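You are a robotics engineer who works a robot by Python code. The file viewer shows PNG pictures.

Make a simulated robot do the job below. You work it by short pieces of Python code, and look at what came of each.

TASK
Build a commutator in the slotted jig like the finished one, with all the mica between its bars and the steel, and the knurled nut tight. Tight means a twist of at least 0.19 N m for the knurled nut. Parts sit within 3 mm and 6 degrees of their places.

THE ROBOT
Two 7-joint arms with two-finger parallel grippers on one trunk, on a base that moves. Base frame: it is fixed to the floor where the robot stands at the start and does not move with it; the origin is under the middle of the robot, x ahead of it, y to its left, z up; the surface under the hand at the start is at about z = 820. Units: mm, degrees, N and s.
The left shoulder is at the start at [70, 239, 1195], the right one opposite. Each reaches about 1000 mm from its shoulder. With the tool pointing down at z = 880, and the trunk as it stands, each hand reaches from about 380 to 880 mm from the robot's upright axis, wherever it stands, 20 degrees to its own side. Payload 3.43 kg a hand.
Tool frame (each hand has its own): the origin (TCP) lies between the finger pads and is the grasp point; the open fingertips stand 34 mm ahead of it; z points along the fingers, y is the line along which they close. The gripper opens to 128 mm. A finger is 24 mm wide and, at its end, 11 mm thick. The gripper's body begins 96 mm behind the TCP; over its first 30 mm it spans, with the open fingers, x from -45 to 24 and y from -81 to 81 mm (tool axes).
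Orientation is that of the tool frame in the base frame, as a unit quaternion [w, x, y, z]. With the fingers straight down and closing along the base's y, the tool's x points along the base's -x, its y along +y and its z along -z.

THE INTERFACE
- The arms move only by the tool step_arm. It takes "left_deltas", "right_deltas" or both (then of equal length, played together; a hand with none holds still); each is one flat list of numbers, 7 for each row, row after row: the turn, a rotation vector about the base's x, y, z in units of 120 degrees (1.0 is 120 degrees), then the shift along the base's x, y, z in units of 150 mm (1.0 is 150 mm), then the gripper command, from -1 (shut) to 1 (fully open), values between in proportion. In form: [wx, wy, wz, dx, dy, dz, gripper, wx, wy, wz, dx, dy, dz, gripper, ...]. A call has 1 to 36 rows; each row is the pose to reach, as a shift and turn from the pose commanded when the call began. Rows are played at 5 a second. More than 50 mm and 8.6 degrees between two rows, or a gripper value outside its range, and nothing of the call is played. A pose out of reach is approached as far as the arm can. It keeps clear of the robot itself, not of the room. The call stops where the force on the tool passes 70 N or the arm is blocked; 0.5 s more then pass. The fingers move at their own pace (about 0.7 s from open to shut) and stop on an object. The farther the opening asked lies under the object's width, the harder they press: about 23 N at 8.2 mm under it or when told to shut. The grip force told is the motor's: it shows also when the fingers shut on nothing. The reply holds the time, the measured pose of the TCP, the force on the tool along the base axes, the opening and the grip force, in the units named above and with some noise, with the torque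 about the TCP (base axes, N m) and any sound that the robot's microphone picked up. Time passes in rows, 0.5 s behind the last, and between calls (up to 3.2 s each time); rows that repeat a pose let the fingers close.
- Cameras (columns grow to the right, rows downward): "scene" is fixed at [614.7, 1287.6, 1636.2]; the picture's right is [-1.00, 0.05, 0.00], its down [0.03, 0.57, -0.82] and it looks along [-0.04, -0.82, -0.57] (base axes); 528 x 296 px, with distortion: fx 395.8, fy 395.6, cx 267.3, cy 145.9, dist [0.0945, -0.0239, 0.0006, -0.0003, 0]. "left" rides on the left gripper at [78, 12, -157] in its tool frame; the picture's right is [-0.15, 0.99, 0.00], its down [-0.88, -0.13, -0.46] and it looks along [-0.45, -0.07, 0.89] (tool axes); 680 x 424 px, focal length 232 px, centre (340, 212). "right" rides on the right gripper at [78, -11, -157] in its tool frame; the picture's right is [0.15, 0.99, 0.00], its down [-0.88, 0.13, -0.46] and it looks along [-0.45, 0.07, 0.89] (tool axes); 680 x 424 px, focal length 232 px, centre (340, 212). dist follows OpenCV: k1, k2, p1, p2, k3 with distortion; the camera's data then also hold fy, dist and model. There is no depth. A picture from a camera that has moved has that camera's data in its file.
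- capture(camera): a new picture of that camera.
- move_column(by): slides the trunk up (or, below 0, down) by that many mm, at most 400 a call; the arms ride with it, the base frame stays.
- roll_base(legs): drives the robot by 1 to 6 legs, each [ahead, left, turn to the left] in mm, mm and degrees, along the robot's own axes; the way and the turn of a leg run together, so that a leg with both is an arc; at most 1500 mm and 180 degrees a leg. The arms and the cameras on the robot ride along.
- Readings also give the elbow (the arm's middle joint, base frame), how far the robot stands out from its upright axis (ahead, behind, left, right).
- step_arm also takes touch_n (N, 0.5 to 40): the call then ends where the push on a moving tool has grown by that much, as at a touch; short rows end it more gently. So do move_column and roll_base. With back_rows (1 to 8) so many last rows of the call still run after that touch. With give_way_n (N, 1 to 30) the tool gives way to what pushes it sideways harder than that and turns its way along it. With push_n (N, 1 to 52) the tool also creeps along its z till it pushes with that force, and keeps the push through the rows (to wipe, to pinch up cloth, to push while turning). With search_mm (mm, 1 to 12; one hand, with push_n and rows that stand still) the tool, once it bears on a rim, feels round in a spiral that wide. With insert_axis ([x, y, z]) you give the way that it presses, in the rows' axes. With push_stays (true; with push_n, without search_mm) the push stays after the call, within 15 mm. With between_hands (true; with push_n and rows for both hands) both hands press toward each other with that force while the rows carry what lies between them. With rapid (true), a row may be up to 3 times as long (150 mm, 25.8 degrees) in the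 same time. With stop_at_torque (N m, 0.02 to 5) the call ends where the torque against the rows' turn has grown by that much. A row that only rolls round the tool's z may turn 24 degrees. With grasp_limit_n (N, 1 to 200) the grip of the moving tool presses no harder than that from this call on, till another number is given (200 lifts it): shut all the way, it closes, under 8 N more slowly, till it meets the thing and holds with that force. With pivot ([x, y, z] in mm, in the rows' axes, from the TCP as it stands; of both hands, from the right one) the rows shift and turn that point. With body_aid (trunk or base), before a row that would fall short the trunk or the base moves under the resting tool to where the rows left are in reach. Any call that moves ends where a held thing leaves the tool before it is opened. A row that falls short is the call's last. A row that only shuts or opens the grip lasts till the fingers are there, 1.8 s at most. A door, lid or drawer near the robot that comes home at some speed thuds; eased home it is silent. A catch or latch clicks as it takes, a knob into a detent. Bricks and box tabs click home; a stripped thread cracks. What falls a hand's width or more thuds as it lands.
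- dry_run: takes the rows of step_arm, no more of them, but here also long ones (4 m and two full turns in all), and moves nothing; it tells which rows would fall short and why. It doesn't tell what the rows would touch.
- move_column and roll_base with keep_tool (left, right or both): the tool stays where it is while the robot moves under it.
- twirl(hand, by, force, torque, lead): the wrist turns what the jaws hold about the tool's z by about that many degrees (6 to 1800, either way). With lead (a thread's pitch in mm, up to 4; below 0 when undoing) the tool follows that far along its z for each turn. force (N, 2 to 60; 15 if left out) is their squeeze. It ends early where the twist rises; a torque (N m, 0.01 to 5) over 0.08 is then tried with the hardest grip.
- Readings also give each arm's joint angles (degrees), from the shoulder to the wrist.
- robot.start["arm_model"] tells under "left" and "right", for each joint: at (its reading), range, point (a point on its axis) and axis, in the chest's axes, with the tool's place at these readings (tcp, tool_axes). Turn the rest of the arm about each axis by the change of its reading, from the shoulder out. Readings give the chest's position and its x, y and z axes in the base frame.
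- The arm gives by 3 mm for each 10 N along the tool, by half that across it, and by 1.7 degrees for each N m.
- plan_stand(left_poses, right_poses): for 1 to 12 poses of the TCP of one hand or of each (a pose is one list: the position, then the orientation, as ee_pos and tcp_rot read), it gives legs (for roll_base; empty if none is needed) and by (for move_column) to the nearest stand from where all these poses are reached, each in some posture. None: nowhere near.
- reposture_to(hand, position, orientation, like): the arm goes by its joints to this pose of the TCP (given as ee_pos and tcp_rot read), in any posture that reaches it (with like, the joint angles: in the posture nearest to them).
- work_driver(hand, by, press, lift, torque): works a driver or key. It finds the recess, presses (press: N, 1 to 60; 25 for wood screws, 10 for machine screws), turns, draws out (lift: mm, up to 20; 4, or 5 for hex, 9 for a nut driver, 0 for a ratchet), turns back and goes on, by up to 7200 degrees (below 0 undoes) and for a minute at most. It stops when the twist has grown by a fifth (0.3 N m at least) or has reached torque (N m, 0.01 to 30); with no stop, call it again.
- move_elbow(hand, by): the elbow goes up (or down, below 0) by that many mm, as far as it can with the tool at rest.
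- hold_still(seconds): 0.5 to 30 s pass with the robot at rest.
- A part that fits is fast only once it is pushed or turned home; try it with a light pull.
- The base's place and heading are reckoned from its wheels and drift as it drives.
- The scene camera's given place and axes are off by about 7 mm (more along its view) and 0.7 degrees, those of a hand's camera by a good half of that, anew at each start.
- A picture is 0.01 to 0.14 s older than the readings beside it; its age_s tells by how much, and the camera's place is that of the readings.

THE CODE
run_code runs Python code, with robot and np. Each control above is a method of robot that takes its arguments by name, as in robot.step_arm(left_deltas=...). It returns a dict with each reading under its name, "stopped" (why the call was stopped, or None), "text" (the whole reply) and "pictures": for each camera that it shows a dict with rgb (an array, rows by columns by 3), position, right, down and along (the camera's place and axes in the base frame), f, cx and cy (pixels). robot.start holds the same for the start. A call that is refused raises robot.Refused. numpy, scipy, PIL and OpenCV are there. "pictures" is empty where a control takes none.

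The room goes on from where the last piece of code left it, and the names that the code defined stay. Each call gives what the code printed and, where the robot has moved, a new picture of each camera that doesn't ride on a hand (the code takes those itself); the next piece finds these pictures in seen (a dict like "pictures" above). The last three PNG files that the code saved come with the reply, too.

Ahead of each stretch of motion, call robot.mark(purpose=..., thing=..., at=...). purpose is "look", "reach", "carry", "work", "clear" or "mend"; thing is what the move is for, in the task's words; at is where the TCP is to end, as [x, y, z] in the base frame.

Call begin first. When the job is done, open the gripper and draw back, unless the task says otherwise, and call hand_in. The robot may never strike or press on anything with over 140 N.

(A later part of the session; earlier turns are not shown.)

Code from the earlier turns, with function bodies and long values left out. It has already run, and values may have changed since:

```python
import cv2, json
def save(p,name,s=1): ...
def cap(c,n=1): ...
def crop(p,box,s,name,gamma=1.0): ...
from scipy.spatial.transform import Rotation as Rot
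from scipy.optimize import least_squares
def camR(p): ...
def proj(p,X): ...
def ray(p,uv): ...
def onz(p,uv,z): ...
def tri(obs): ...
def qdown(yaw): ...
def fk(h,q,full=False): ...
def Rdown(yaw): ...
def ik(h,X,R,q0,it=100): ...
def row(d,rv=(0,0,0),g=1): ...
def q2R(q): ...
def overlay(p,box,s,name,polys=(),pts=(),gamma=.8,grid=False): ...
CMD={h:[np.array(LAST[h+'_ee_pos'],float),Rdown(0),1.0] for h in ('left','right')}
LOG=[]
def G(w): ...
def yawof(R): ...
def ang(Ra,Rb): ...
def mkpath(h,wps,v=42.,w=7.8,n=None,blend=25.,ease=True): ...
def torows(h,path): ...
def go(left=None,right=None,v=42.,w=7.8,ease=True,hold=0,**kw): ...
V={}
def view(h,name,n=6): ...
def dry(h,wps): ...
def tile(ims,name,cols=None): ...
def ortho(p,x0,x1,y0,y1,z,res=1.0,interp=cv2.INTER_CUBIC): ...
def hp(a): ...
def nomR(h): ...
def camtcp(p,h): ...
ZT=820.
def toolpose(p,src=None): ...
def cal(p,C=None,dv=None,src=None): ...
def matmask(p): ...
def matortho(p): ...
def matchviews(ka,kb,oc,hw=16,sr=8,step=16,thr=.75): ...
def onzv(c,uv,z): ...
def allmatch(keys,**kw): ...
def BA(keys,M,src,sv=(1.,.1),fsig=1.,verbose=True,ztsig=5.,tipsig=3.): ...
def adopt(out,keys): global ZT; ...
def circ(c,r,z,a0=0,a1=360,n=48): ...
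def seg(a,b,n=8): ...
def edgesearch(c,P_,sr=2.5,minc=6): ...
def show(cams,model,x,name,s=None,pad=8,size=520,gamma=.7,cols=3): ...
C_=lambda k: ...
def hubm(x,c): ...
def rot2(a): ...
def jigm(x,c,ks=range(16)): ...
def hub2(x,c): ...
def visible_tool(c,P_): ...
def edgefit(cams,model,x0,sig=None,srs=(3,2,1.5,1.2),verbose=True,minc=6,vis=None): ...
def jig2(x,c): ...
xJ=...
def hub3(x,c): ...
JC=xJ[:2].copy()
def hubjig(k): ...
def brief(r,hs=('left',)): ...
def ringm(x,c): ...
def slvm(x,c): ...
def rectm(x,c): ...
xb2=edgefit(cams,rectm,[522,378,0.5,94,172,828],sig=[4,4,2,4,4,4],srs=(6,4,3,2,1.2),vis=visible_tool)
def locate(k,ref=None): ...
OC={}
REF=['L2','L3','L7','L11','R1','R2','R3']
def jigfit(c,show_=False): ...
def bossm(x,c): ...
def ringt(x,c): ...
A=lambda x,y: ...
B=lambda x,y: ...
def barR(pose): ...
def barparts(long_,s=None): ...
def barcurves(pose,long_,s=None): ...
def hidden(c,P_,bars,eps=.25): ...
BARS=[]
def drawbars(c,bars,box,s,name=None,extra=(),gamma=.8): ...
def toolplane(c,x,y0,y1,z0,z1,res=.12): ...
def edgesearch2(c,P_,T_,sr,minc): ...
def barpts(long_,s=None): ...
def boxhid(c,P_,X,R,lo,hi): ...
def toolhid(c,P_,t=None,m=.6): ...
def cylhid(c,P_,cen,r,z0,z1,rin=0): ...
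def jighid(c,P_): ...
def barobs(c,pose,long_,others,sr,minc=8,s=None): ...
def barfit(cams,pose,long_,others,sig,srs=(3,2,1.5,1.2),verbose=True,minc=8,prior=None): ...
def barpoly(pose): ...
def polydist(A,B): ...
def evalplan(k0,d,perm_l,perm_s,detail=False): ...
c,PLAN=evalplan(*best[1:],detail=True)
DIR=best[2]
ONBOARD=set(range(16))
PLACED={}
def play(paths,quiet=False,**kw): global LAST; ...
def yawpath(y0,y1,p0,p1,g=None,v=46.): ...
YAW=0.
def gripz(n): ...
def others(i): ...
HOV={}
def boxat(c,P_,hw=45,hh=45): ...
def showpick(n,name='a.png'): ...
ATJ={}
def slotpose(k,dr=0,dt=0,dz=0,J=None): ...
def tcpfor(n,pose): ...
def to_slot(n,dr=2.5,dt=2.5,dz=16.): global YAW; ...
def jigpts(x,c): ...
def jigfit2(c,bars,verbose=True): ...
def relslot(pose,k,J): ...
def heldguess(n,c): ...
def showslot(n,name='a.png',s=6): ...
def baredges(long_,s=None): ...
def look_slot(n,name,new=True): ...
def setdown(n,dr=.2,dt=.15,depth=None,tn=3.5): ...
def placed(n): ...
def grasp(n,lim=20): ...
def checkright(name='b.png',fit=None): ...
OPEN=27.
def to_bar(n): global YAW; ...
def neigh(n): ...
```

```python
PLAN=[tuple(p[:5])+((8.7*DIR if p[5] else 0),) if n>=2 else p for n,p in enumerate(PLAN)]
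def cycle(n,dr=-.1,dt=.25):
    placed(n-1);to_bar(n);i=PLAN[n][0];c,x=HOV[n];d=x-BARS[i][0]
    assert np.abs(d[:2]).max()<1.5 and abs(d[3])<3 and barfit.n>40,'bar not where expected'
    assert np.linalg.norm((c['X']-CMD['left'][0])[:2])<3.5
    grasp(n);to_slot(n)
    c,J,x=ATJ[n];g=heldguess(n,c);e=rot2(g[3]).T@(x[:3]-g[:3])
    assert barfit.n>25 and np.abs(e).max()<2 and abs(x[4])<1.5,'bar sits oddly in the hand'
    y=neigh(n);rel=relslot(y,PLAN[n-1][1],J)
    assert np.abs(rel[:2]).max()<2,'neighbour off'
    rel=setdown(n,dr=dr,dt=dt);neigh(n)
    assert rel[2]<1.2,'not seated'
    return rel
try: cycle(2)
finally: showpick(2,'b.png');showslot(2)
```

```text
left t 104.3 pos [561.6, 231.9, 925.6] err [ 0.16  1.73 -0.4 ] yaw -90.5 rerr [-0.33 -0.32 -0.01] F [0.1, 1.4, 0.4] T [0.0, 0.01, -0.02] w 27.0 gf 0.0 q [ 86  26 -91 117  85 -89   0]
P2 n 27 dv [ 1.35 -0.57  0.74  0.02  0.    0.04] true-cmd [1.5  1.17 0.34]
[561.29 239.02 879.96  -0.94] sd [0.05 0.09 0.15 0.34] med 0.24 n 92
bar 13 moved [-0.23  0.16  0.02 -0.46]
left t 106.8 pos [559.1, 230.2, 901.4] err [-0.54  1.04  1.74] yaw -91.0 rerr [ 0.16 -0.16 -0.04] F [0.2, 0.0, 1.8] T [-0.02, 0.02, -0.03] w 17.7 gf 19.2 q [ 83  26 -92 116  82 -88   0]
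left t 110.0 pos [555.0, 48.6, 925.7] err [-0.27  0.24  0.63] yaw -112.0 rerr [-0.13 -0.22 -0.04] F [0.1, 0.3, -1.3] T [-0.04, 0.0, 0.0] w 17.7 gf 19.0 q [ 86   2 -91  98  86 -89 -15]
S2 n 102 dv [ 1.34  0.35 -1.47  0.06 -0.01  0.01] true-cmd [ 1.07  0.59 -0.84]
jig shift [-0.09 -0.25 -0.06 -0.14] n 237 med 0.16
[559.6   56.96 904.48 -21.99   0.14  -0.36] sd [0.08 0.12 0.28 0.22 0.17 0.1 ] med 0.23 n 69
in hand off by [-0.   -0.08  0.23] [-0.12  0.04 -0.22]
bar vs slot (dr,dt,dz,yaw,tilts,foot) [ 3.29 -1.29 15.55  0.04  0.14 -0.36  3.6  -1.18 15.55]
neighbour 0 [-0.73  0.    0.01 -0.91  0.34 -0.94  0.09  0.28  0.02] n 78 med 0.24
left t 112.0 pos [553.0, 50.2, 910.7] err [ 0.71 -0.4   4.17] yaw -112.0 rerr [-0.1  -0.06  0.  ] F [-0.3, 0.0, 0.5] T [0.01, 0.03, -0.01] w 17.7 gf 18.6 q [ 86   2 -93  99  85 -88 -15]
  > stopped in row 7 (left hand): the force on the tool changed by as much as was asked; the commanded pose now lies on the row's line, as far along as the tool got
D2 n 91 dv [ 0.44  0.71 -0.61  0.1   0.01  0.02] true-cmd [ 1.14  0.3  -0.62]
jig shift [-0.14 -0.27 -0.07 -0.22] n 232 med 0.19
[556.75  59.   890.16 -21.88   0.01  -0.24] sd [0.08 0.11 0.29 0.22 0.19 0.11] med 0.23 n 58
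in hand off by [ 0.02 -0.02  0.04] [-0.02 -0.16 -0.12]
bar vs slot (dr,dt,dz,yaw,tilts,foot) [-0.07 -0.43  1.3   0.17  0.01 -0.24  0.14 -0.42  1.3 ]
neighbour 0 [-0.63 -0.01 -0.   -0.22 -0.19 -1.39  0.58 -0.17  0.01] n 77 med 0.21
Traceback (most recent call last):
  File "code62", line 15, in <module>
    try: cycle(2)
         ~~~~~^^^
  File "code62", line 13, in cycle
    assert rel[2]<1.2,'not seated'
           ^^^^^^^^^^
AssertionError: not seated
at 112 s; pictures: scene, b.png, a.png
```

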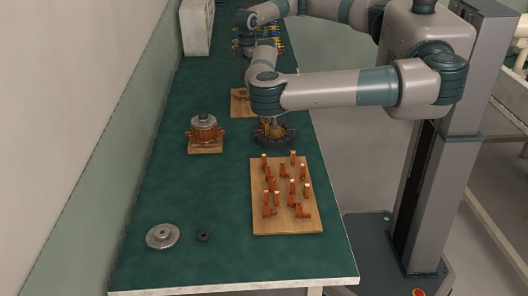

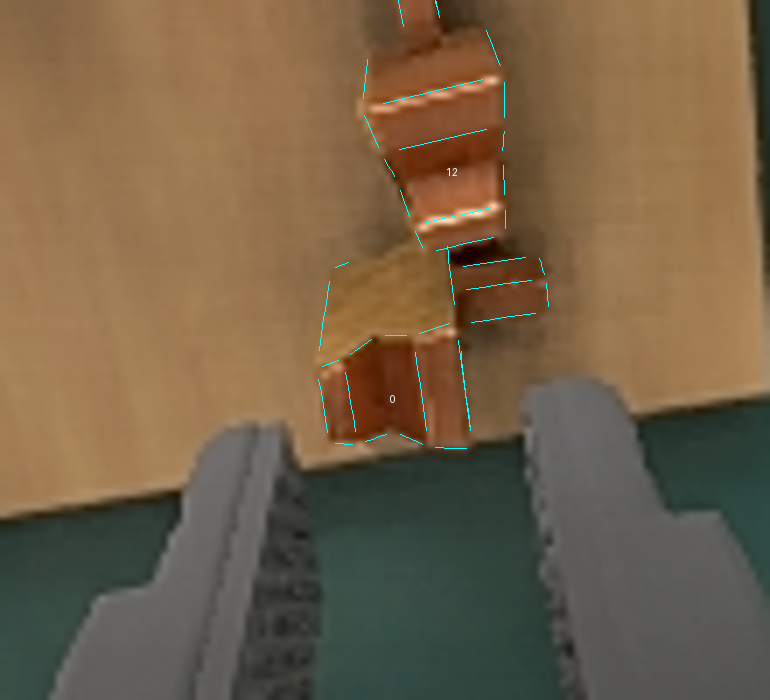

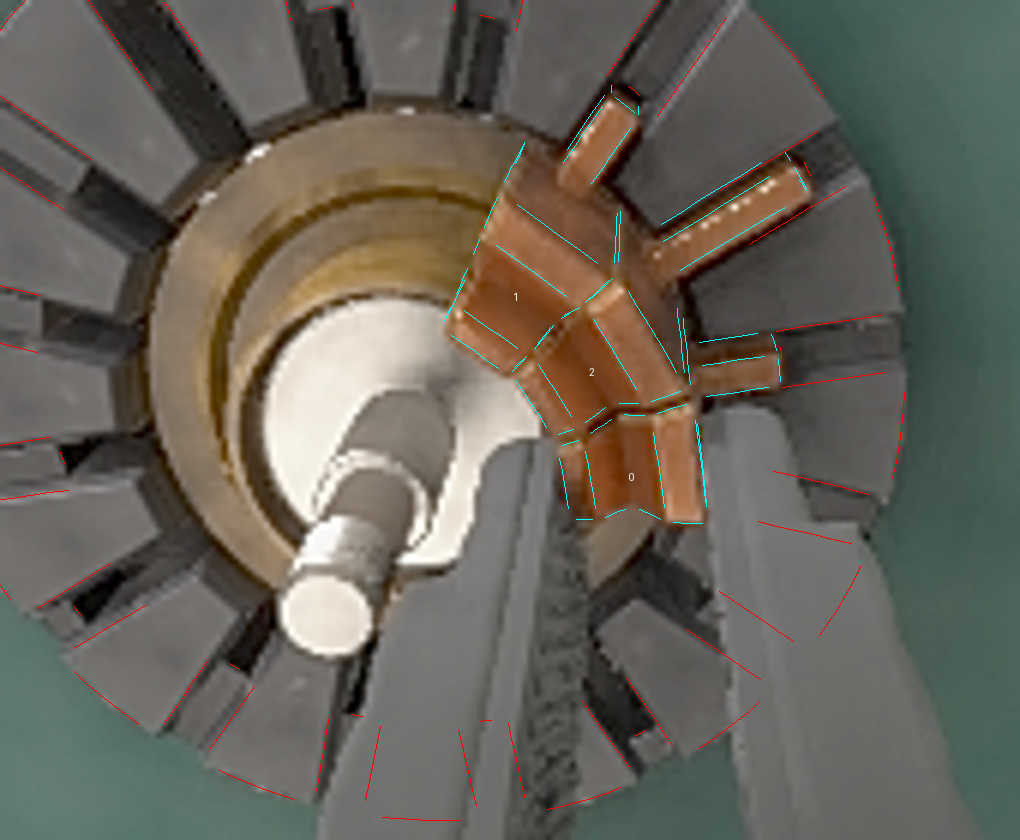

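```python
def neigh(n):
    c,J,x=ATJ[n];k=PLAN[n-1][1];pose,l=PLACED[k];d=np.r_[J[:2]-xJ[:2],J[3]-xJ[3],0,0,0]
    y=barfit([c],pose+d,l,[(x,BARS[PLAN[n][0]][1])]+[v for kk,v in PLACED.items() if kk!=k],[1,1,.6,1.5,.7,.7],srs=(2,1.3,1.2),minc=6,verbose=False)
    print('neighbour',k,relslot(y,k,J),'n',barfit.n,'med %.2f'%barfit.med);return y
def cycle(n,dr=-.1,dt=.25):
    placed(n-1);to_bar(n);i=PLAN[n][0];c,x=HOV[n];d=x-BARS[i][0]
    assert np.abs(d[:2]).max()<1.5 and abs(d[3])<3 and barfit.n>40,'bar not where expected'
    assert np.linalg.norm((c['X']-CMD['left'][0])[:2])<3.5
    grasp(n);to_slot(n)
    c,J,x=ATJ[n];g=heldguess(n,c);e=rot2(g[3]).T@(x[:3]-g[:3])
    assert barfit.n>25 and np.abs(e).max()<2 and abs(x[4])<1.5,'bar sits oddly in the hand'
    y=neigh(n);rel=relslot(y,PLAN[n-1][1],J)
    assert np.abs(rel[:3]).max()<2,'neighbour off'
    rel=setdown(n,dr=dr,dt=dt);neigh(n)
    assert rel[2]<1.9,'not seated'
    return rel
try: cycle(3)
finally: showpick(3,'b.png');showslot(3)
```

```text
left t 117.1 pos [443.8, 416.7, 925.4] err [-1.09 -0.83 -0.6 ] yaw 179.8 rerr [-0.11  0.34 -0.03] F [0.0, 0.2, -0.1] T [0.05, 0.0, -0.03] w 26.8 gf 0.0 q [ 84  57 -91 143  83 -89 -94]
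P3 n 4 dv [ 2.62 -0.45 -0.9   0.02 -0.02  0.1 ] true-cmd [ 1.53 -1.28 -1.5 ]
[452.71 416.84 879.11 -90.19] sd [0.09 0.05 0.15 0.32] med 0.21 n 103
bar 1 moved [-0.88 -0.66 -0.01  0.01]
left t 119.1 pos [442.9, 418.1, 901.9] err [ 0.42 -0.05  0.4 ] yaw 179.9 rerr [0.   0.   0.16] F [0.7, -0.3, 2.6] T [0.04, -0.06, 0.03] w 17.6 gf 19.2 q [ 80  57 -93 143  78 -88 -94]
left t 123.8 pos [542.7, 40.1, 924.2] err [-0.9   1.59 -0.87] yaw -134.7 rerr [-0.42 -0.18 -0.24] F [0.6, 0.0, -1.6] T [-0.04, 0.05, -0.01] w 17.6 gf 19.5 q [ 88   0 -94  99  87 -86 -36]
S3 n 47 dv [ 2.06 -1.17  0.44  0.02  0.    0.03] true-cmd [ 1.17  0.42 -0.43]
jig shift [ 0.24  0.21 -0.17 -0.05] n 241 med 0.17
[551.94  45.86 904.49 -44.76  -0.53  -0.35] sd [0.1  0.1  0.28 0.22 0.16 0.1 ] med 0.22 n 68
in hand off by [ 0.09  1.33 -0.12] [ 0.02 -0.37 -0.01]
bar vs slot (dr,dt,dz,yaw,tilts,foot) [ 3.28 -0.32 15.47 -0.12 -0.53 -0.35  3.59 -0.77 15.47]
neighbour 15 [-0.04 -0.3  -0.1  -0.39 -0.39 -1.2   1.   -0.64 -0.09] n 76 med 0.22
left t 125.8 pos [541.3, 41.4, 912.6] err [-0.    0.11  6.  ] yaw -134.3 rerr [-0.32 -0.13  0.05] F [0.1, -0.9, 0.9] T [-0.02, -0.01, 0.03] w 17.6 gf 18.9 q [ 87   1 -94 100  86 -86 -35]
  > stopped in row 7 (left hand): the force on the tool changed by as much as was asked; the commanded pose now lies on the row's line, as far along as the tool got
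D3 n 38 dv [ 1.45  0.65 -1.11  0.04  0.02  0.07] true-cmd [ 1.44  0.76 -1.07]
jig shift [ 0.07 -0.15 -0.09 -0.35] n 246 med 0.18
[550.04  49.11 891.31 -44.23  -0.75  -0.26] sd [0.11 0.1  0.29 0.23 0.2  0.11] med 0.13 n 44
in hand off by [ 0.21  1.51 -0.15] [-0.02 -0.56  0.01]
bar vs slot (dr,dt,dz,yaw,tilts,foot) [-0.48  0.99  2.59  0.34 -0.75 -0.26 -0.25  0.34  2.59]
neighbour 15 [-0.08 -0.19 -0.07 -0.39 -0.26 -0.64  0.47 -0.42 -0.07] n 65 med 0.20
Traceback (most recent call last):
  File "code63", line 18, in <module>
    try: cycle(3)
         ~~~~~^^^
  File "code63", line 16, in cycle
    assert rel[2]<1.9,'not seated'
           ^^^^^^^^^^
AssertionError: not seated
at 126 s; pictures: scene, b.png, a.png
```

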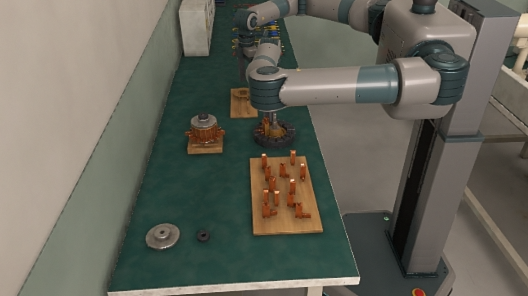

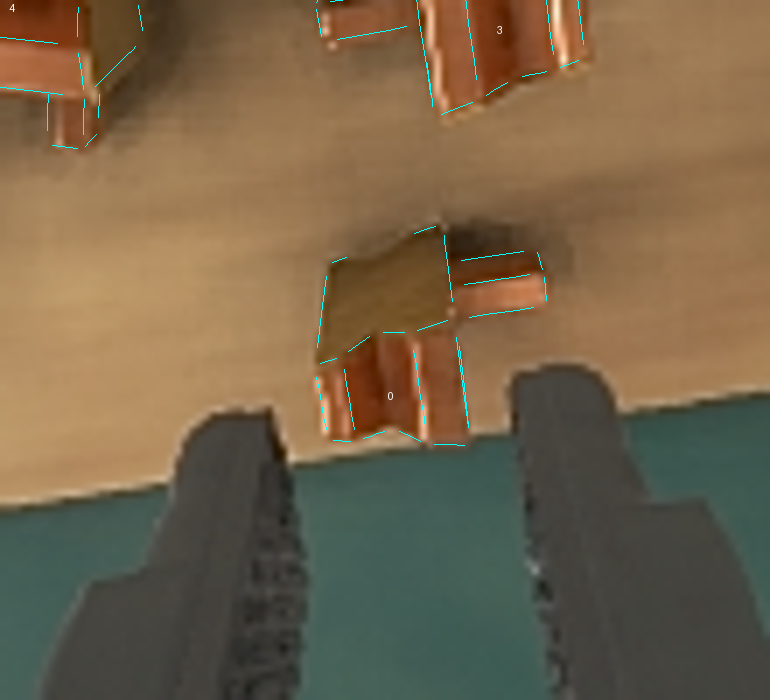

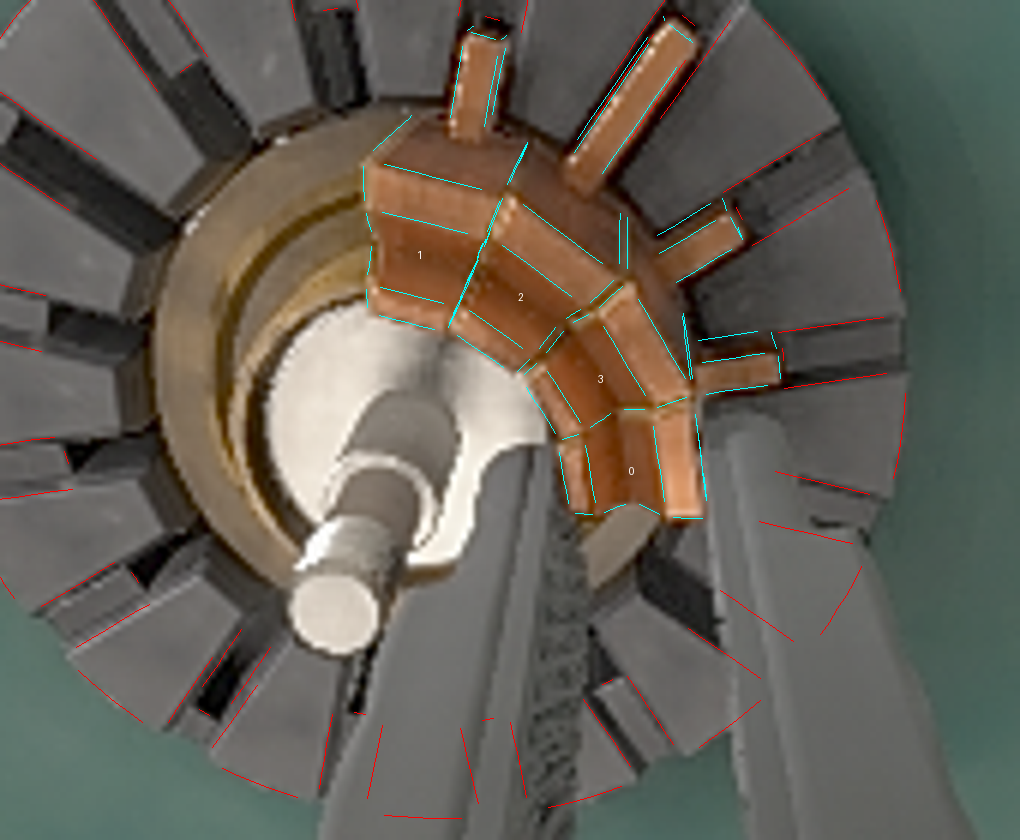

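```python
ZB=879.7
for b in BARS: b[0][2]=ZB
def worldedges(c,skip=None):
    Ps=[];Ts=[]
    cx,cy,a,hx,hy,z=xb2;R=rot2(a);O=np.array([cx,cy,z])
    for n_,t_,h1,h2 in(([1,0,0],[0,1,0],hx,hy),([-1,0,0],[0,1,0],hx,hy),([0,1,0],[1,0,0],hy,hx),([0,-1,0],[1,0,0],hy,hx)):
        n_=R@n_;t_=R@t_;P_=O+n_*h1+np.linspace(-h2+4,h2-4,int(h2/4))[:,None]*t_
        if (c['position']-P_[0])@n_<0: Ps.append(P_);Ts.append(np.tile(t_,(len(P_),1)))
    bars=[BARS[j] for j in ONBOARD]+([BARS[skip]] if skip is not None and skip not in ONBOARD else [])
    for j in ONBOARD:
        if j==skip or np.linalg.norm(BARS[j][0][:2]-c['position'][:2])>170: continue
        Pl,Tl=barpts(BARS[j][1]);R=barR(BARS[j][0]);Ps.append((Pl@R.T+BARS[j][0][:3])[::2]);Ts.append((Tl@R.T)[::2])
    if np.linalg.norm(c['position'][:2]-JC)<260:
        P0,T0=jigpts(xJ,c);ok=~cylhid(c,P0,JC,26,820,865)&~cylhid(c,P0,JC,8,820,923);Ps.append(P0[ok]);Ts.append(T0[ok])
    if not Ps: return np.zeros((0,3)),np.zeros((0,3))
    P_=np.concatenate(Ps);T_=np.concatenate(Ts);uv=proj(c,P_)
    ok=((P_-c['position'])@c['along']>50)&(uv[:,0]>4)&(uv[:,0]<675)&(uv[:,1]>4)&(uv[:,1]<420)
    P_,T_=P_[ok],T_[ok]
    ok=~toolhid(c,P_,m=1.2)&~hidden(c,P_,bars)&~hidden(c,P_,list(PLACED.values())+HELD(c),-.8)
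    return P_[ok],T_[ok]
HELD=lambda c:[]
def locate(k,skip=None,verbose=True):
    p=V[k];p.pop('dv',None);dv=np.zeros(6)
    for it in range(3):
        if it<2:
            oc=dict(OC);oc[k]=matortho(p);ms=[np.zeros((0,5))]
            for rk in REF:
                m=matchviews(rk,k,oc,sr=4 if it==0 else 2,step=20)
                if len(m): ms.append(np.c_[onzv(C_(rk),m[:,:2],ZT),m[:,2:]])
            m=np.concatenate(ms)
        c=cal(p);P_,T_=worldedges(c,skip)
        if len(P_): a,nr,ok=edgesearch2(c,P_,T_,(3 if len(m)<15 else 2,1.5,1.1)[it],4)
        def res(dv):
            cc=cal(p,dv=dv)
            r=((onzv(cc,m[:,3:],ZT)-m[:,:3])[:,:2]/.6).ravel()
            if len(P_): r=np.r_[r,((proj(cc,P_)-a)*nr).sum(1)[ok]/.5]
            return np.r_[r/(1+(r/1.5)**2)**.3,dv/[1.2,1.2,1.2,.08,.08,.1]]
        s=least_squares(res,dv);dv=s.x;p['dv']=dv
    c=cal(p)
    if verbose: print(k,'n',len(m),ok.sum() if len(P_) else 0,'dv',dv,'true',c['X'],'true-cmd',c['X']-p['cmd'][0])
    return c
for k in list(OC):
    if k not in REF: del OC[k]
HELD=lambda c:[(heldguess(3,c),0)]
locate('S3');locate('D3')
HELD=lambda c:[]
ONBOARD.add(1);c=locate('P3',1);ONBOARD.discard(1)
x=barfit([c],BARS[1][0],0,others(1),[2,2,.1,2],srs=(3,2,1.3,1.2))
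print(LOG[-3][0]['left'][0]-V['P3']['cmd'][0])
```

```text
S3 n 47 258 dv [ 1.84 -1.39  0.48  0.03 -0.03  0.13] true [544.54  38.71 924.68] true-cmd [ 0.94  0.2  -0.39]
D3 n 38 261 dv [ 1.39  0.75 -0.75  0.06  0.03  0.09] true [542.69  42.15 911.85] true-cmd [ 1.39  0.86 -0.71]
P3 n 1 411 dv [ 1.15  0.33  0.67  0.11 -0.03  0.13] true [444.95 417.03 926.07] true-cmd [ 0.05 -0.51  0.07]
[450.95 417.76 879.7  -90.09] sd [0.08 0.05 0.1  0.32] med 0.21 n 102
[ -2.41   0.62 -24.5 ]
at 126 s; pictures: none, as the robot has not moved
```

```python
P_,T_=worldedges(c,1)
overlay(c,(150,0,560,260),4,'a.png',pts=[(P_,'cyan')],polys=[(e,'red') for e in barcurves(BARS[1][0],0)])
a,nr,ok=edgesearch2(c,P_,T_,2,4);rr=((proj(c,P_)-a)*nr).sum(1)[ok];print(np.median(abs(rr)),rr.std())
```

```text
0.8529774293523005 1.077899518329078
at 126 s; pictures: a.png
```

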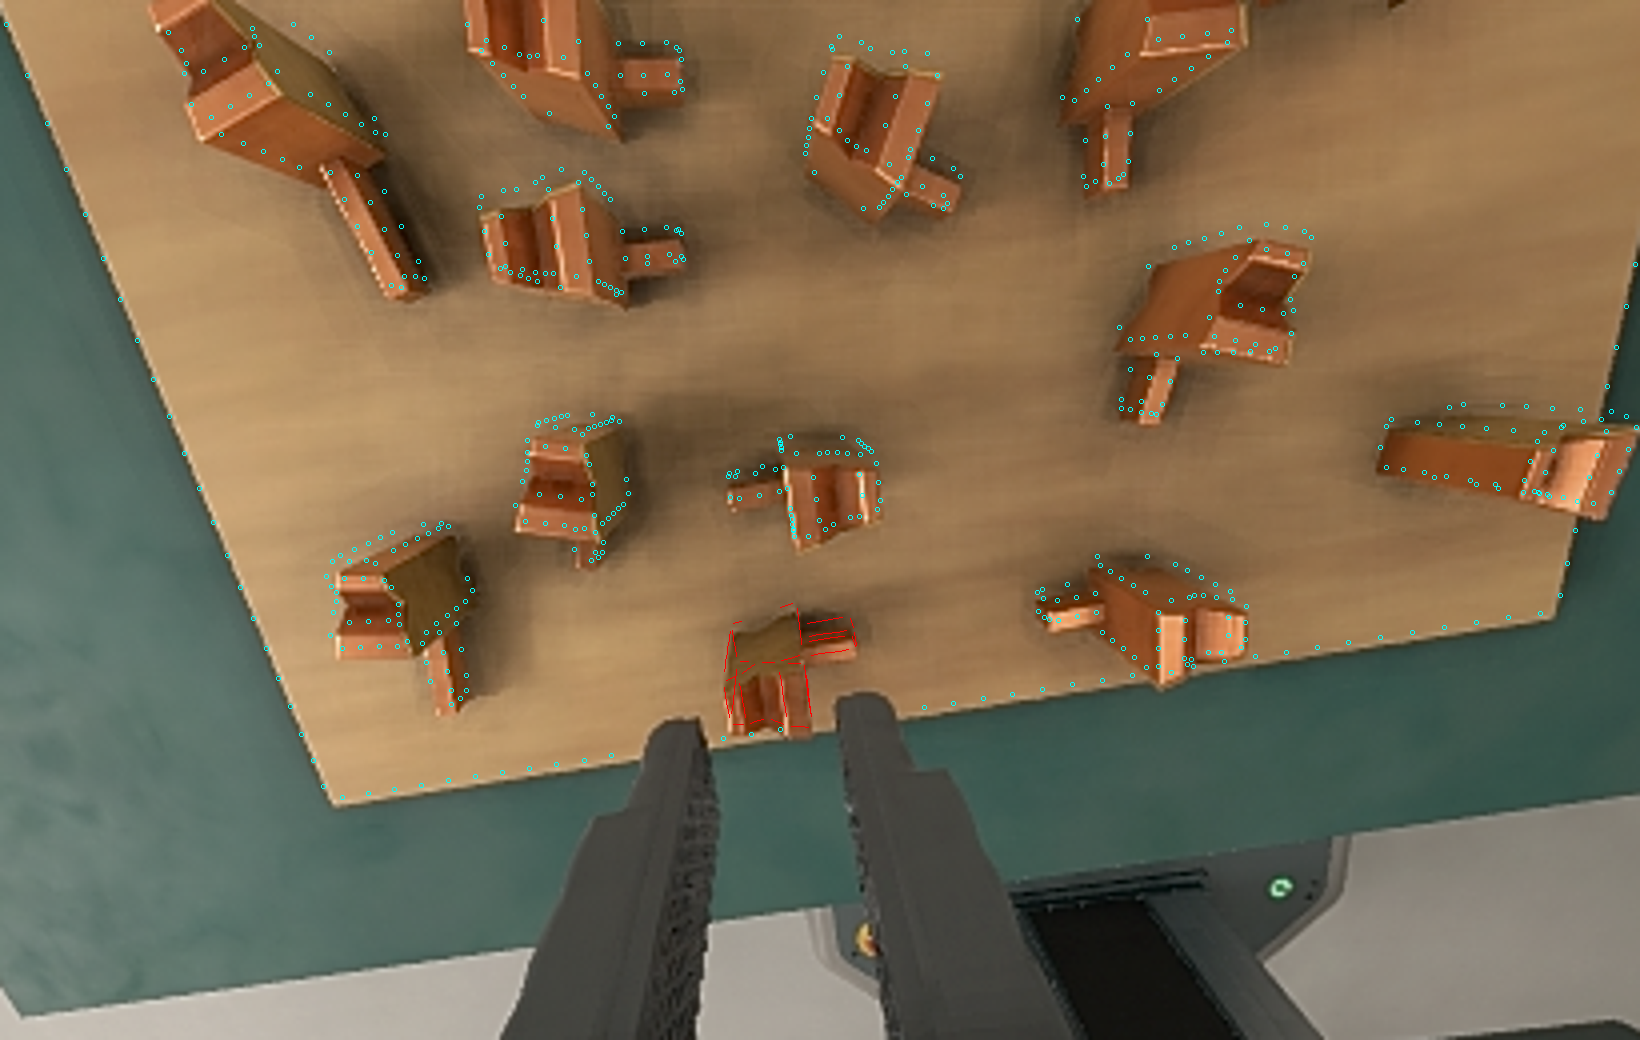

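```python
def coarse(c,P_,T_,rng=5.,zs=(-1.5,0,1.5)):
    uv=proj(c,P_);t=proj(c,P_+T_*.5)-uv;t/=np.linalg.norm(t,axis=1)[:,None]+1e-9;nr=np.c_[-t[:,1],t[:,0]]
    s=np.arange(-12,12.01,.25);q=(uv[:,None]+s[None,:,None]*nr[:,None]).astype(np.float32)
    prof=np.sqrt(cv2.remap(c['rgb'].astype(np.float32),q[...,0],q[...,1],cv2.INTER_LINEAR,borderMode=cv2.BORDER_REPLICATE)+5)*16
    g=np.sqrt(np.minimum(np.linalg.norm(prof[:,6:]-prof[:,:-6],axis=2),50));ss=s[3:-3]
    Jn=np.stack([((proj(c,P_-e)-uv)*nr).sum(1) for e in np.eye(3)],1)
    a=np.arange(-rng,rng+.01,.5);D=np.array([[x,y,z] for x in a for y in a for z in zs])
    idx=np.clip(np.round((D@Jn.T-ss[0])/.25).astype(int),0,len(ss)-1)
    sc=g[np.arange(len(uv))[None],idx].mean(1);return D[sc.argmax()]
def locate(k,skip=None,verbose=True):
    p=V[k];p['dv']=dv=np.zeros(6)
    c=cal(p);P_,T_=worldedges(c,skip)
    if len(P_)>80: dv=np.r_[coarse(c,P_,T_),0,0,0];p['dv']=dv
    for it in range(3):
        if it<1:
            oc=dict(OC);oc[k]=matortho(p);ms=[np.zeros((0,5))]
            for rk in REF:
                m=matchviews(rk,k,oc,sr=3,step=20)
                if len(m): ms.append(np.c_[onzv(C_(rk),m[:,:2],ZT),m[:,2:]])
            m=np.concatenate(ms)
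        c=cal(p);P_,T_=worldedges(c,skip);re=np.zeros(1)
        if len(P_): a,nr,ok=edgesearch2(c,P_,T_,(2,1.5,1.1)[it],4)
        def res(dv):
            cc=cal(p,dv=dv)
            r=((onzv(cc,m[:,3:],ZT)-m[:,:3])[:,:2]/.6).ravel()
            if len(P_): r=np.r_[r,((proj(cc,P_)-a)*nr).sum(1)[ok]/.5]
            return np.r_[r/(1+(r/1.5)**2)**.3,dv/[2,2,1.5,.1,.1,.12]]
        s=least_squares(res,dv);dv=s.x;p['dv']=dv
    c=cal(p);locate.med=np.median(abs(s.fun[2*len(m):-6]))*.5 if len(P_) else 0
    if verbose: print(k,'n',len(m),ok.sum() if len(P_) else 0,'med %.2f'%locate.med,'dv',dv,'true',c['X'],'true-cmd',c['X']-p['cmd'][0])
    return c
ONBOARD.add(1);c=locate('P3',1);ONBOARD.discard(1)
x=barfit([c],BARS[1][0],0,others(1),[2,2,.1,2],srs=(3,2,1.3,1.2))
for k,i in(('P0',15),('P1',6),('P2',13)): locate(k,i)
```

```text
P3 n 3 547 med 0.25 dv [ 3.61  0.19  0.57  0.15 -0.02  0.02] true [447.41 416.89 925.97] true-cmd [ 2.52 -0.64 -0.03]
[453.44 417.65 879.7  -90.13] sd [0.08 0.05 0.1  0.32] med 0.20 n 104
P0 n 60 193 med 0.25 dv [ 1.59  1.07  0.19 -0.01  0.06 -0.01] true [571.29 524.57 925.19] true-cmd [-0.01  1.38 -0.81]
P1 n 58 557 med 0.19 dv [ 0.92 -0.15 -0.03 -0.04  0.09 -0.03] true [520.72 246.85 927.27] true-cmd [0.7  0.38 1.27]
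P2 n 28 305 med 0.26 dv [ 1.91 -0.25  0.93 -0.05  0.1   0.01] true [563.51 231.65 926.53] true-cmd [2.07 1.48 0.53]
at 126 s; pictures: none, as the robot has not moved
```

```python
GZ={}
def bias(y): y=np.radians(y);return np.array([.1+.9*(1-np.cos(y)),.1-.55*np.sin(y),0])
def heldguess(n,c):
    i,k,m,yp,ys,off=PLAN[n];ph=yawof(c['R'])-m;off,gz=GZ.get(n,(off,gripz(n)))
    Rb=c['R']@Rdown(m).T;e=Rot.from_matrix(rot2(ph).T@Rb).as_rotvec()
    return np.r_[c['X']-Rb@[0,off,gz],ph,np.degrees(e[:2])]
def tcpfor(n,pose):
    off,gz=GZ.get(n,(PLAN[n][5],gripz(n)));return pose[:3]+rot2(pose[3])@[0,off,gz]-bias(PLAN[n][4])
def to_bar(n):
    global YAW,HELD
    i,k,m,yp,ys,off=PLAN[n];b=BARS[i][0];p=CMD['left'][0].copy();HELD=lambda c:[]
    tgt=b[:3]+rot2(b[3])@[0,off,0]-bias(yp);tgt[2]=ZB+46
    robot.mark(purpose='clear',thing='bar',at=[float(p[0]),float(p[1]),962.])
    if CMD['left'][2]<-.9: go(left=[(p,None,G(OPEN))],hold=1,quiet=True)
    robot.mark(purpose='reach',thing='bar',at=[float(tgt[0]),float(tgt[1]),ZB+gripz(n)])
    top=np.r_[p[:2],962];end=np.r_[tgt[:2],946];dirn=(end-top)/np.linalg.norm(end-top)
    wps=[(p+[0,0,14],None,None,16),(top-[0,0,6],None,None,34)]+[(top+dirn*12+[0,0,8],None,None,40)]+yawpath(YAW,yp,top+dirn*12+[0,0,8],end-dirn*8,G(OPEN))+[(tgt,None,None,22)]
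    r=go(left=wps,w=8.2,quiet=True);YAW=yp
    view('left','P%d'%n,4);c=locate('P%d'%n,i)
    x=barfit([c],b,BARS[i][1],others(i),[2,2,.1,2],srs=(2,1.3,1.2),verbose=False)
    print('bar',i,'moved',x-b,'n',barfit.n,'med %.2f'%barfit.med);HOV[n]=(c,x);return r
def grasp(n,lim=20):
    global HELD
    i,k,m,yp,ys,off=PLAN[n];c,x=HOV[n]
    want=x[:3]+rot2(x[3])@[0,off,0];want[2]=ZB+gripz(n)
    p=CMD['left'][0]+(want-c['X']);dy=(x[3]+m-yawof(c['R'])+180)%360-180
    R=rot2(np.clip(dy,-3,3))@CMD['left'][1];p0=CMD['left'][0];g=CMD['left'][2]
    path=[(np.r_[p[:2],p0[2]+(p[2]-p0[2])*s],R,g) for s in(.25,.65,.92,1,1)]+[(p,R,-1.)]*2
    r=play({'left':path},grasp_limit_n=lim,quiet=True)
    view('left','G%d'%n,3);cg=locate('G%d'%n,i,False);d=rot2(x[3]).T@(cg['X']-x[:3]);GZ[n]=(d[1],d[2]);print('gripped at',d,'w',r['left_width'],'F',r['left_force'])
    ONBOARD.discard(i);HELD=lambda c:[(heldguess(n,c),BARS[i][1])]
    assert 16<r['left_width']<19.5,'grip width'
    return r
def look_slot(n,name,new=True):
    i,k,m,yp,ys,off=PLAN[n]
    if new: view('left',name,4);locate(name)
    c=C_(name);g=heldguess(n,c)
    pl=list(PLACED.values());J=jigfit2(c,pl+[(g,BARS[i][1])],False)
    x=barfit([c],g,BARS[i][1],pl,[.5,.5,.3,.25,.35,.12],srs=(2.,1.5,1.2),minc=6,verbose=False)
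    print('in hand off by',rot2(g[3]).T@(x[:3]-g[:3]),x[3:]-g[3:],'n',barfit.n,'med %.2f'%barfit.med,'jig',J[:4]-xJ[:4]);print('bar vs slot (dr,dt,dz,yaw,tilts,foot)',relslot(x,k,J))
    ATJ[n]=(c,J,x);return c
GZ[3]=(-9.3,21.8);look_slot(3,'D3',False)
try: cycle(4)
finally: showpick(4,'b.png');showslot(4)
```

```text
in hand off by [ 0.14  0.28 -0.01] [-0.01 -0.31 -0.02] n 45 med 0.17 jig [-0.02 -0.02 -0.06 -0.03]
bar vs slot (dr,dt,dz,yaw,tilts,foot) [-0.5   0.35  0.97  0.35 -0.49 -0.28 -0.26 -0.08  0.97]
P4 n 7 449 med 0.22 dv [ 1.77 -1.4   0.96  0.08 -0.01  0.06] true [535.67 443.4  925.26] true-cmd [ 0.84 -2.5  -0.44]
bar 8 moved [-0.09 -0.22  0.   -0.79] n 101 med 0.21
gripped at [-1.56 -8.5  20.29] w 17.7 F [-1.0, -0.6, -0.7]
left t 137.7 pos [527.3, 33.9, 924.5] err [-0.1   0.26 -0.86] yaw -157.0 rerr [-0.14  0.09 -0.07] F [0.3, -0.7, -0.4] T [-0.01, 0.02, 0.0] w 17.7 gf 18.5 q [ 90  -1 -95 101  88 -84 -56]
S4 n 34 266 med 0.18 dv [ 1.1  -0.12 -0.38  0.08 -0.13 -0.01] true [528.4   33.78 924.12] true-cmd [ 1.    0.14 -1.24]
in hand off by [-0.14 -0.08  0.11] [ 0.05 -0.07 -0.13] n 64 med 0.24 jig [ 0.04  0.01 -0.06  0.01]
bar vs slot (dr,dt,dz,yaw,tilts,foot) [ 2.23 -3.45 14.84  0.05 -0.18 -0.2   2.4  -3.6  14.84]
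neighbour 14 [-0.61  0.17  0.31 -0.4  -0.2  -0.96  0.22 -0.    0.32] n 62 med 0.14
left t 139.8 pos [529.0, 38.4, 909.2] err [-0.48  1.22  1.68] yaw -157.2 rerr [-0.14  0.09 -0.13] F [-0.4, -0.1, -0.5] T [-0.01, 0.07, -0.01] w 17.7 gf 18.7 q [ 88   0 -96 101  87 -84 -56]
  > stopped in row 7 (left hand): the force on the tool changed by as much as was asked; the commanded pose now lies on the row's line, as far along as the tool got
D4 n 33 260 med 0.21 dv [ 1.49 -0.64 -0.44  0.08 -0.11  0.07] true [530.49  37.76 908.76] true-cmd [ 1.    0.58 -0.46]
in hand off by [-0.26  0.11  0.02] [-0.02 -0.49 -0.08] n 38 med 0.19 jig [ 0.01  0.03 -0.07 -0.03]
bar vs slot (dr,dt,dz,yaw,tilts,foot) [-0.73  0.23 -0.58  0.01 -0.62 -0.12 -0.62 -0.3  -0.58]
neighbour 14 [-0.55  0.33  0.45 -0.42 -0.13 -0.83  0.16  0.22  0.45] n 64 med 0.20
at 140 s; pictures: scene, b.png, a.png
```

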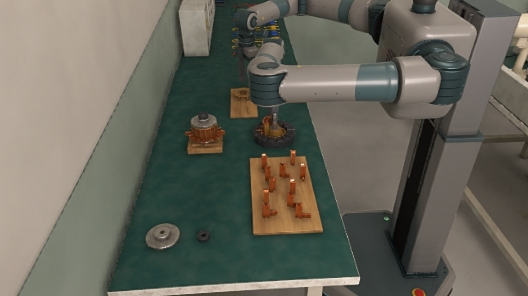

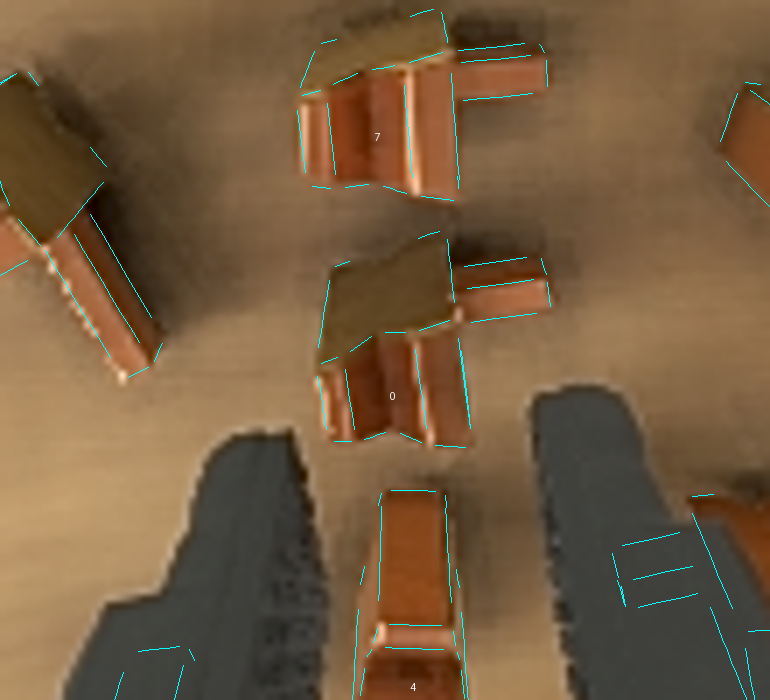

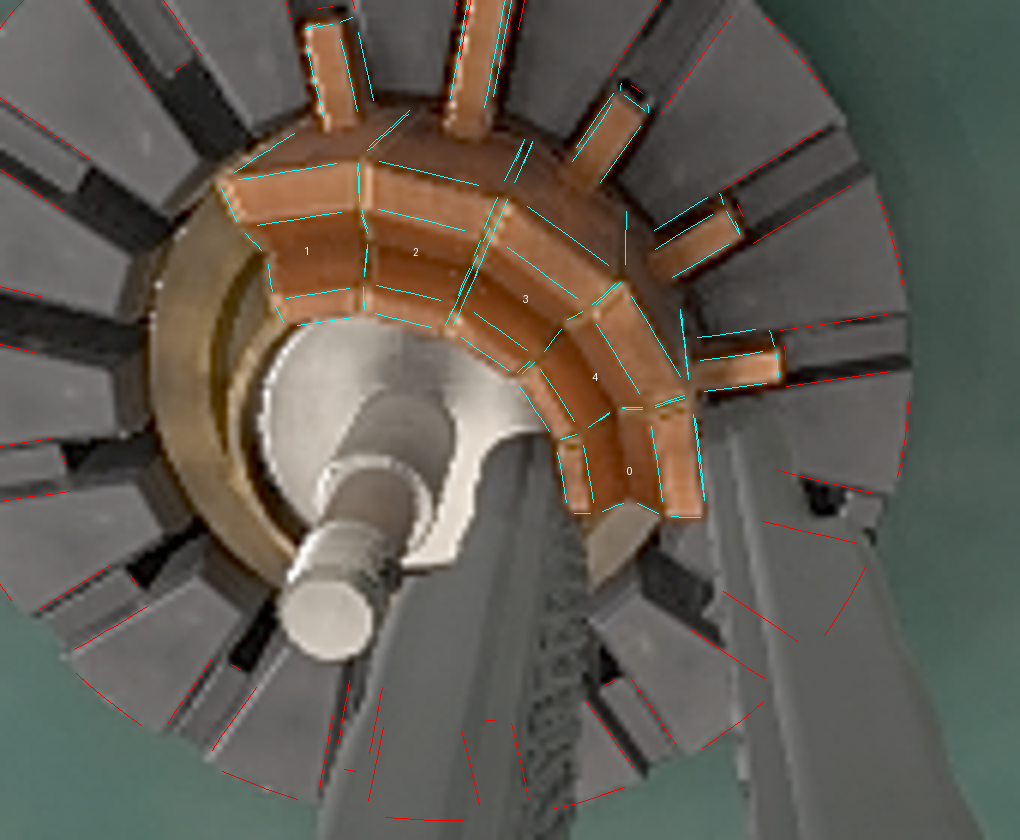

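```python
import inspect
def to_bar(n):
    global YAW,HELD
    i,k,m,yp,ys,off=PLAN[n];b=BARS[i][0];p=CMD['left'][0].copy();HELD=lambda c:[]
    tgt=b[:3]+rot2(b[3])@[0,off,0]-bias(yp);tgt[2]=ZB+46
    robot.mark(purpose='clear',thing='bar',at=[float(p[0]),float(p[1]),968.])
    if CMD['left'][2]<-.9: go(left=[(p,None,G(OPEN))],hold=1,quiet=True)
    robot.mark(purpose='reach',thing='bar',at=[float(tgt[0]),float(tgt[1]),ZB+gripz(n)])
    top=np.r_[p[:2],968];end=np.r_[tgt[:2],946];dirn=(end-top)/np.linalg.norm(end-top)
    wps=[(p+[0,0,14],None,None,16),(top-[0,0,4],None,None,32)]+[(top+dirn*10+[0,0,9],None,None,30)]+yawpath(YAW,yp,top+dirn*10+[0,0,9],end-dirn*8,G(OPEN))+[(tgt,None,None,22)]
    r=go(left=wps,w=8.2,quiet=True);YAW=yp
    view('left','P%d'%n,4);c=locate('P%d'%n,i)
    x=barfit([c],b,BARS[i][1],others(i),[2,2,.1,2],srs=(2,1.3,1.2),verbose=False)
    print('bar',i,'moved',x-b,'n',barfit.n,'med %.2f'%barfit.med);HOV[n]=(c,x);return r
def cycle(n,dr=.05,dt=.25,down=True):
    placed(n-1);to_bar(n);i=PLAN[n][0];c,x=HOV[n];d=x-BARS[i][0]
    assert np.abs(d[:2]).max()<1.5 and abs(d[3])<3 and barfit.n>40,'bar not where expected'
    assert np.linalg.norm((c['X']-CMD['left'][0])[:2])<4.5
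    grasp(n);to_slot(n)
    c,J,x=ATJ[n];g=heldguess(n,c);e=rot2(g[3]).T@(x[:3]-g[:3])
    assert barfit.n>25 and np.abs(e).max()<2 and abs(x[4])<1.5,'bar sits oddly in the hand'
    y=neigh(n);rel=relslot(y,PLAN[n-1][1],J)
    assert np.abs(rel[:3]).max()<2,'neighbour off'
    if not down: return
    rel=setdown(n,dr=dr,dt=dt);neigh(n)
    assert rel[2]<1.9,'not seated'
    return rel
try: cycle(5,down=False)
finally: showpick(5,'b.png');showslot(5)
```

```text
P5 n 53 178 med 0.27 dv [ 0.82  1.32  0.17 -0.13 -0.03 -0.08] true [577.62 500.02 927.37] true-cmd [1.33 0.45 1.67]
bar 14 moved [-0.2   0.71 -0.02  0.07] n 99 med 0.16
gripped at [ 0.34 -9.04 18.51] w 17.8 F [-1.0, 0.4, 0.8]
left t 151.9 pos [513.3, 35.1, 924.4] err [-0.08  0.03  0.81] yaw 0.6 rerr [ 0.12 -0.23  0.05] F [-0.6, 0.6, -0.5] T [-0.02, -0.01, -0.02] w 17.8 gf 18.7 q [ 92  -1 -98 103  90 -81 105]
S5 n 94 261 med 0.20 dv [-0.49  0.06 -1.4   0.02 -0.02  0.03] true [512.81  35.16 923.  ] true-cmd [-0.57  0.09 -0.59]
in hand off by [ 0.05 -0.    0.13] [ 0.02 -0.11 -0.07] n 48 med 0.19 jig [-0.04  0.02  0.07  0.03]
bar vs slot (dr,dt,dz,yaw,tilts,foot) [ 2.48 -3.11 15.55  0.04  0.12  0.16  2.34 -3.01 15.55]
neighbour 13 [ 0.51  0.07  0.01  0.15 -0.03  0.02  0.49  0.04  0.01] n 17 med 0.16
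at 152 s; pictures: scene, b.png, a.png
```

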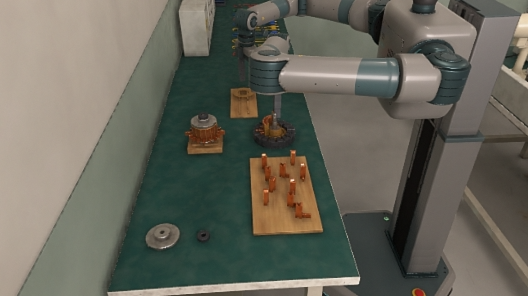

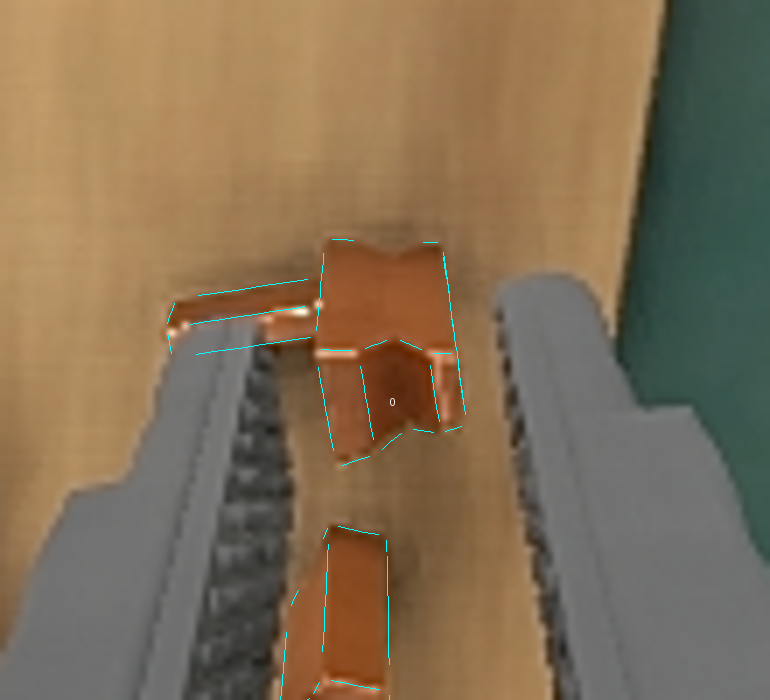

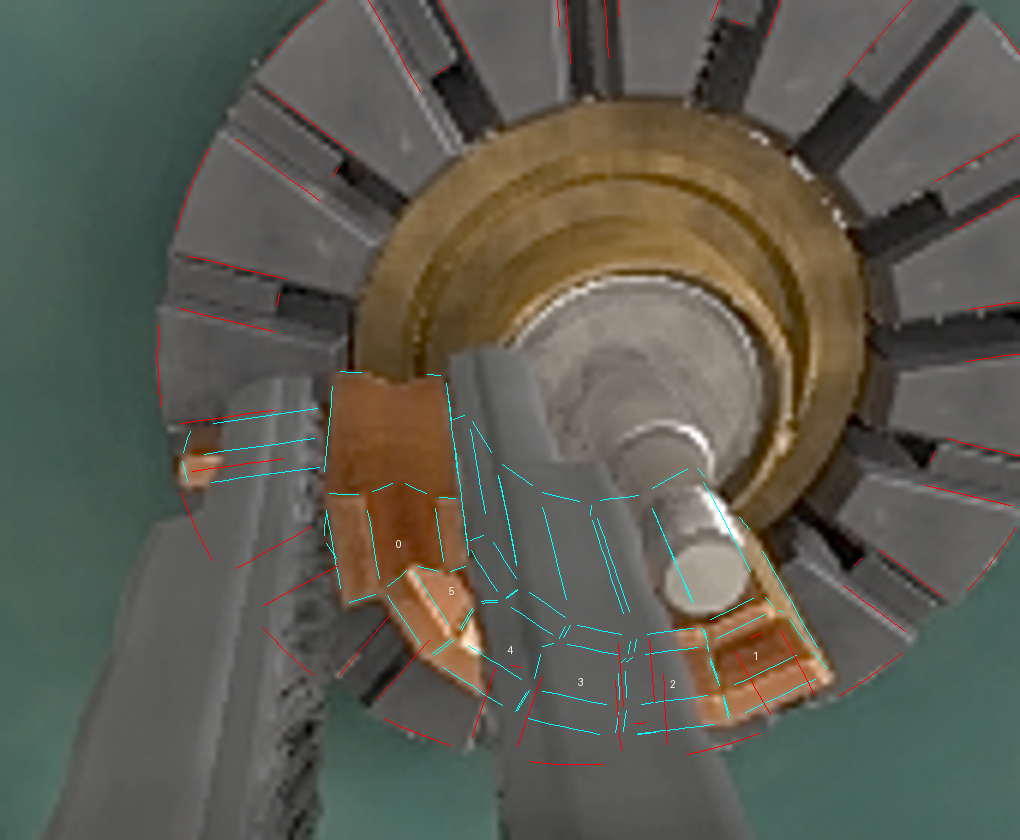

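```python
n=5
try:
    rel=setdown(5,dr=-.1,dt=.25);showslot(5,'b.png');assert rel[2]<1.9
    n=6;cycle(6,dr=-.1)
finally: showslot(n)
```

```text
left t 154.1 pos [516.3, 37.7, 907.4] err [0.15 0.11 2.36] yaw 0.6 rerr [ 0.12 -0.11  0.09] F [-0.3, 0.9, 0.0] T [-0.03, 0.01, -0.01] w 17.8 gf 19.2 q [  91   -1 -100  102   89  -81  104]
  > stopped in row 7 (left hand): the force on the tool changed by as much as was asked; the commanded pose now lies on the row's line, as far along as the tool got
D5 n 74 256 med 0.18 dv [-0.02 -0.11 -0.02 -0.04 -0.02  0.09] true [516.28  37.59 907.38] true-cmd [ 0.13  0.   -0.01]
in hand off by [0.04 0.08 0.05] [ 0.08  0.04 -0.04] n 37 med 0.16 jig [-0.03  0.06  0.08 -0.06]
bar vs slot (dr,dt,dz,yaw,tilts,foot) [ 0.13  0.44 -0.07  0.06  0.21  0.18 -0.03  0.63 -0.07]
P6 n 31 413 med 0.22 dv [0.85 0.34 0.37 0.03 0.04 0.06] true [566.45 441.84 926.17] true-cmd [-0.94  1.45  0.47]
bar 9 moved [ 0.46 -0.06 -0.01 -0.99] n 93 med 0.13
gripped at [ 1.4  -7.48 20.63] w 17.7 F [-0.3, 0.3, 0.9]
left t 165.8 pos [501.6, 42.9, 926.1] err [0.37 1.48 0.4 ] yaw -22.0 rerr [ 0.2  -0.16 -0.04] F [-0.3, 0.6, -1.0] T [0.0, -0.01, 0.01] w 17.7 gf 18.3 q [ 93  -1 -99 106  90 -81  84]
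S6 n 62 225 med 0.19 dv [-0.22 -0.74 -0.43  0.05  0.06 -0.01] true [501.38  42.16 925.67] true-cmd [ 0.14  0.74 -0.02]
in hand off by [ 0.16 -0.42 -0.1 ] [ 0.02  0.1  -0.07] n 39 med 0.25 jig [ 0.07  0.    0.   -0.1 ]
bar vs slot (dr,dt,dz,yaw,tilts,foot) [ 2.21 -3.18 15.97  0.04  0.05  0.13  2.1  -3.13 15.97]
neighbour 12 [ 0.43  0.44  0.11  0.23 -0.01 -0.11  0.53  0.44  0.11] n 11 med 0.23
left t 168.0 pos [503.6, 42.5, 909.4] err [-1.16  0.09  2.68] yaw -22.0 rerr [ 0.2  -0.16 -0.  ] F [0.2, -0.4, -0.5] T [0.0, 0.02, -0.01] w 17.7 gf 18.6 q [  92   -1 -100  105   89  -80   84]
  > stopped in row 7 (left hand): the force on the tool changed by as much as was asked; the commanded pose now lies on the row's line, as far along as the tool got
D6 n 50 225 med 0.20 dv [ 1.64  0.59 -0.55  0.    0.12  0.04] true [505.24  43.09 908.85] true-cmd [ 0.48  0.68 -0.54]
in hand off by [0.04 0.29 0.12] [ 0.06 -0.25 -0.07] n 33 med 0.20 jig [ 0.05  0.    0.01 -0.19]
bar vs slot (dr,dt,dz,yaw,tilts,foot) [-0.22  0.76 -0.55  0.09 -0.31  0.15 -0.35  0.49 -0.55]
neighbour 12 [ 0.32  0.69  0.28  0.12  0.05 -0.3   0.58  0.73  0.28] n 28 med 0.08
at 168 s; pictures: scene, b.png, a.png
```

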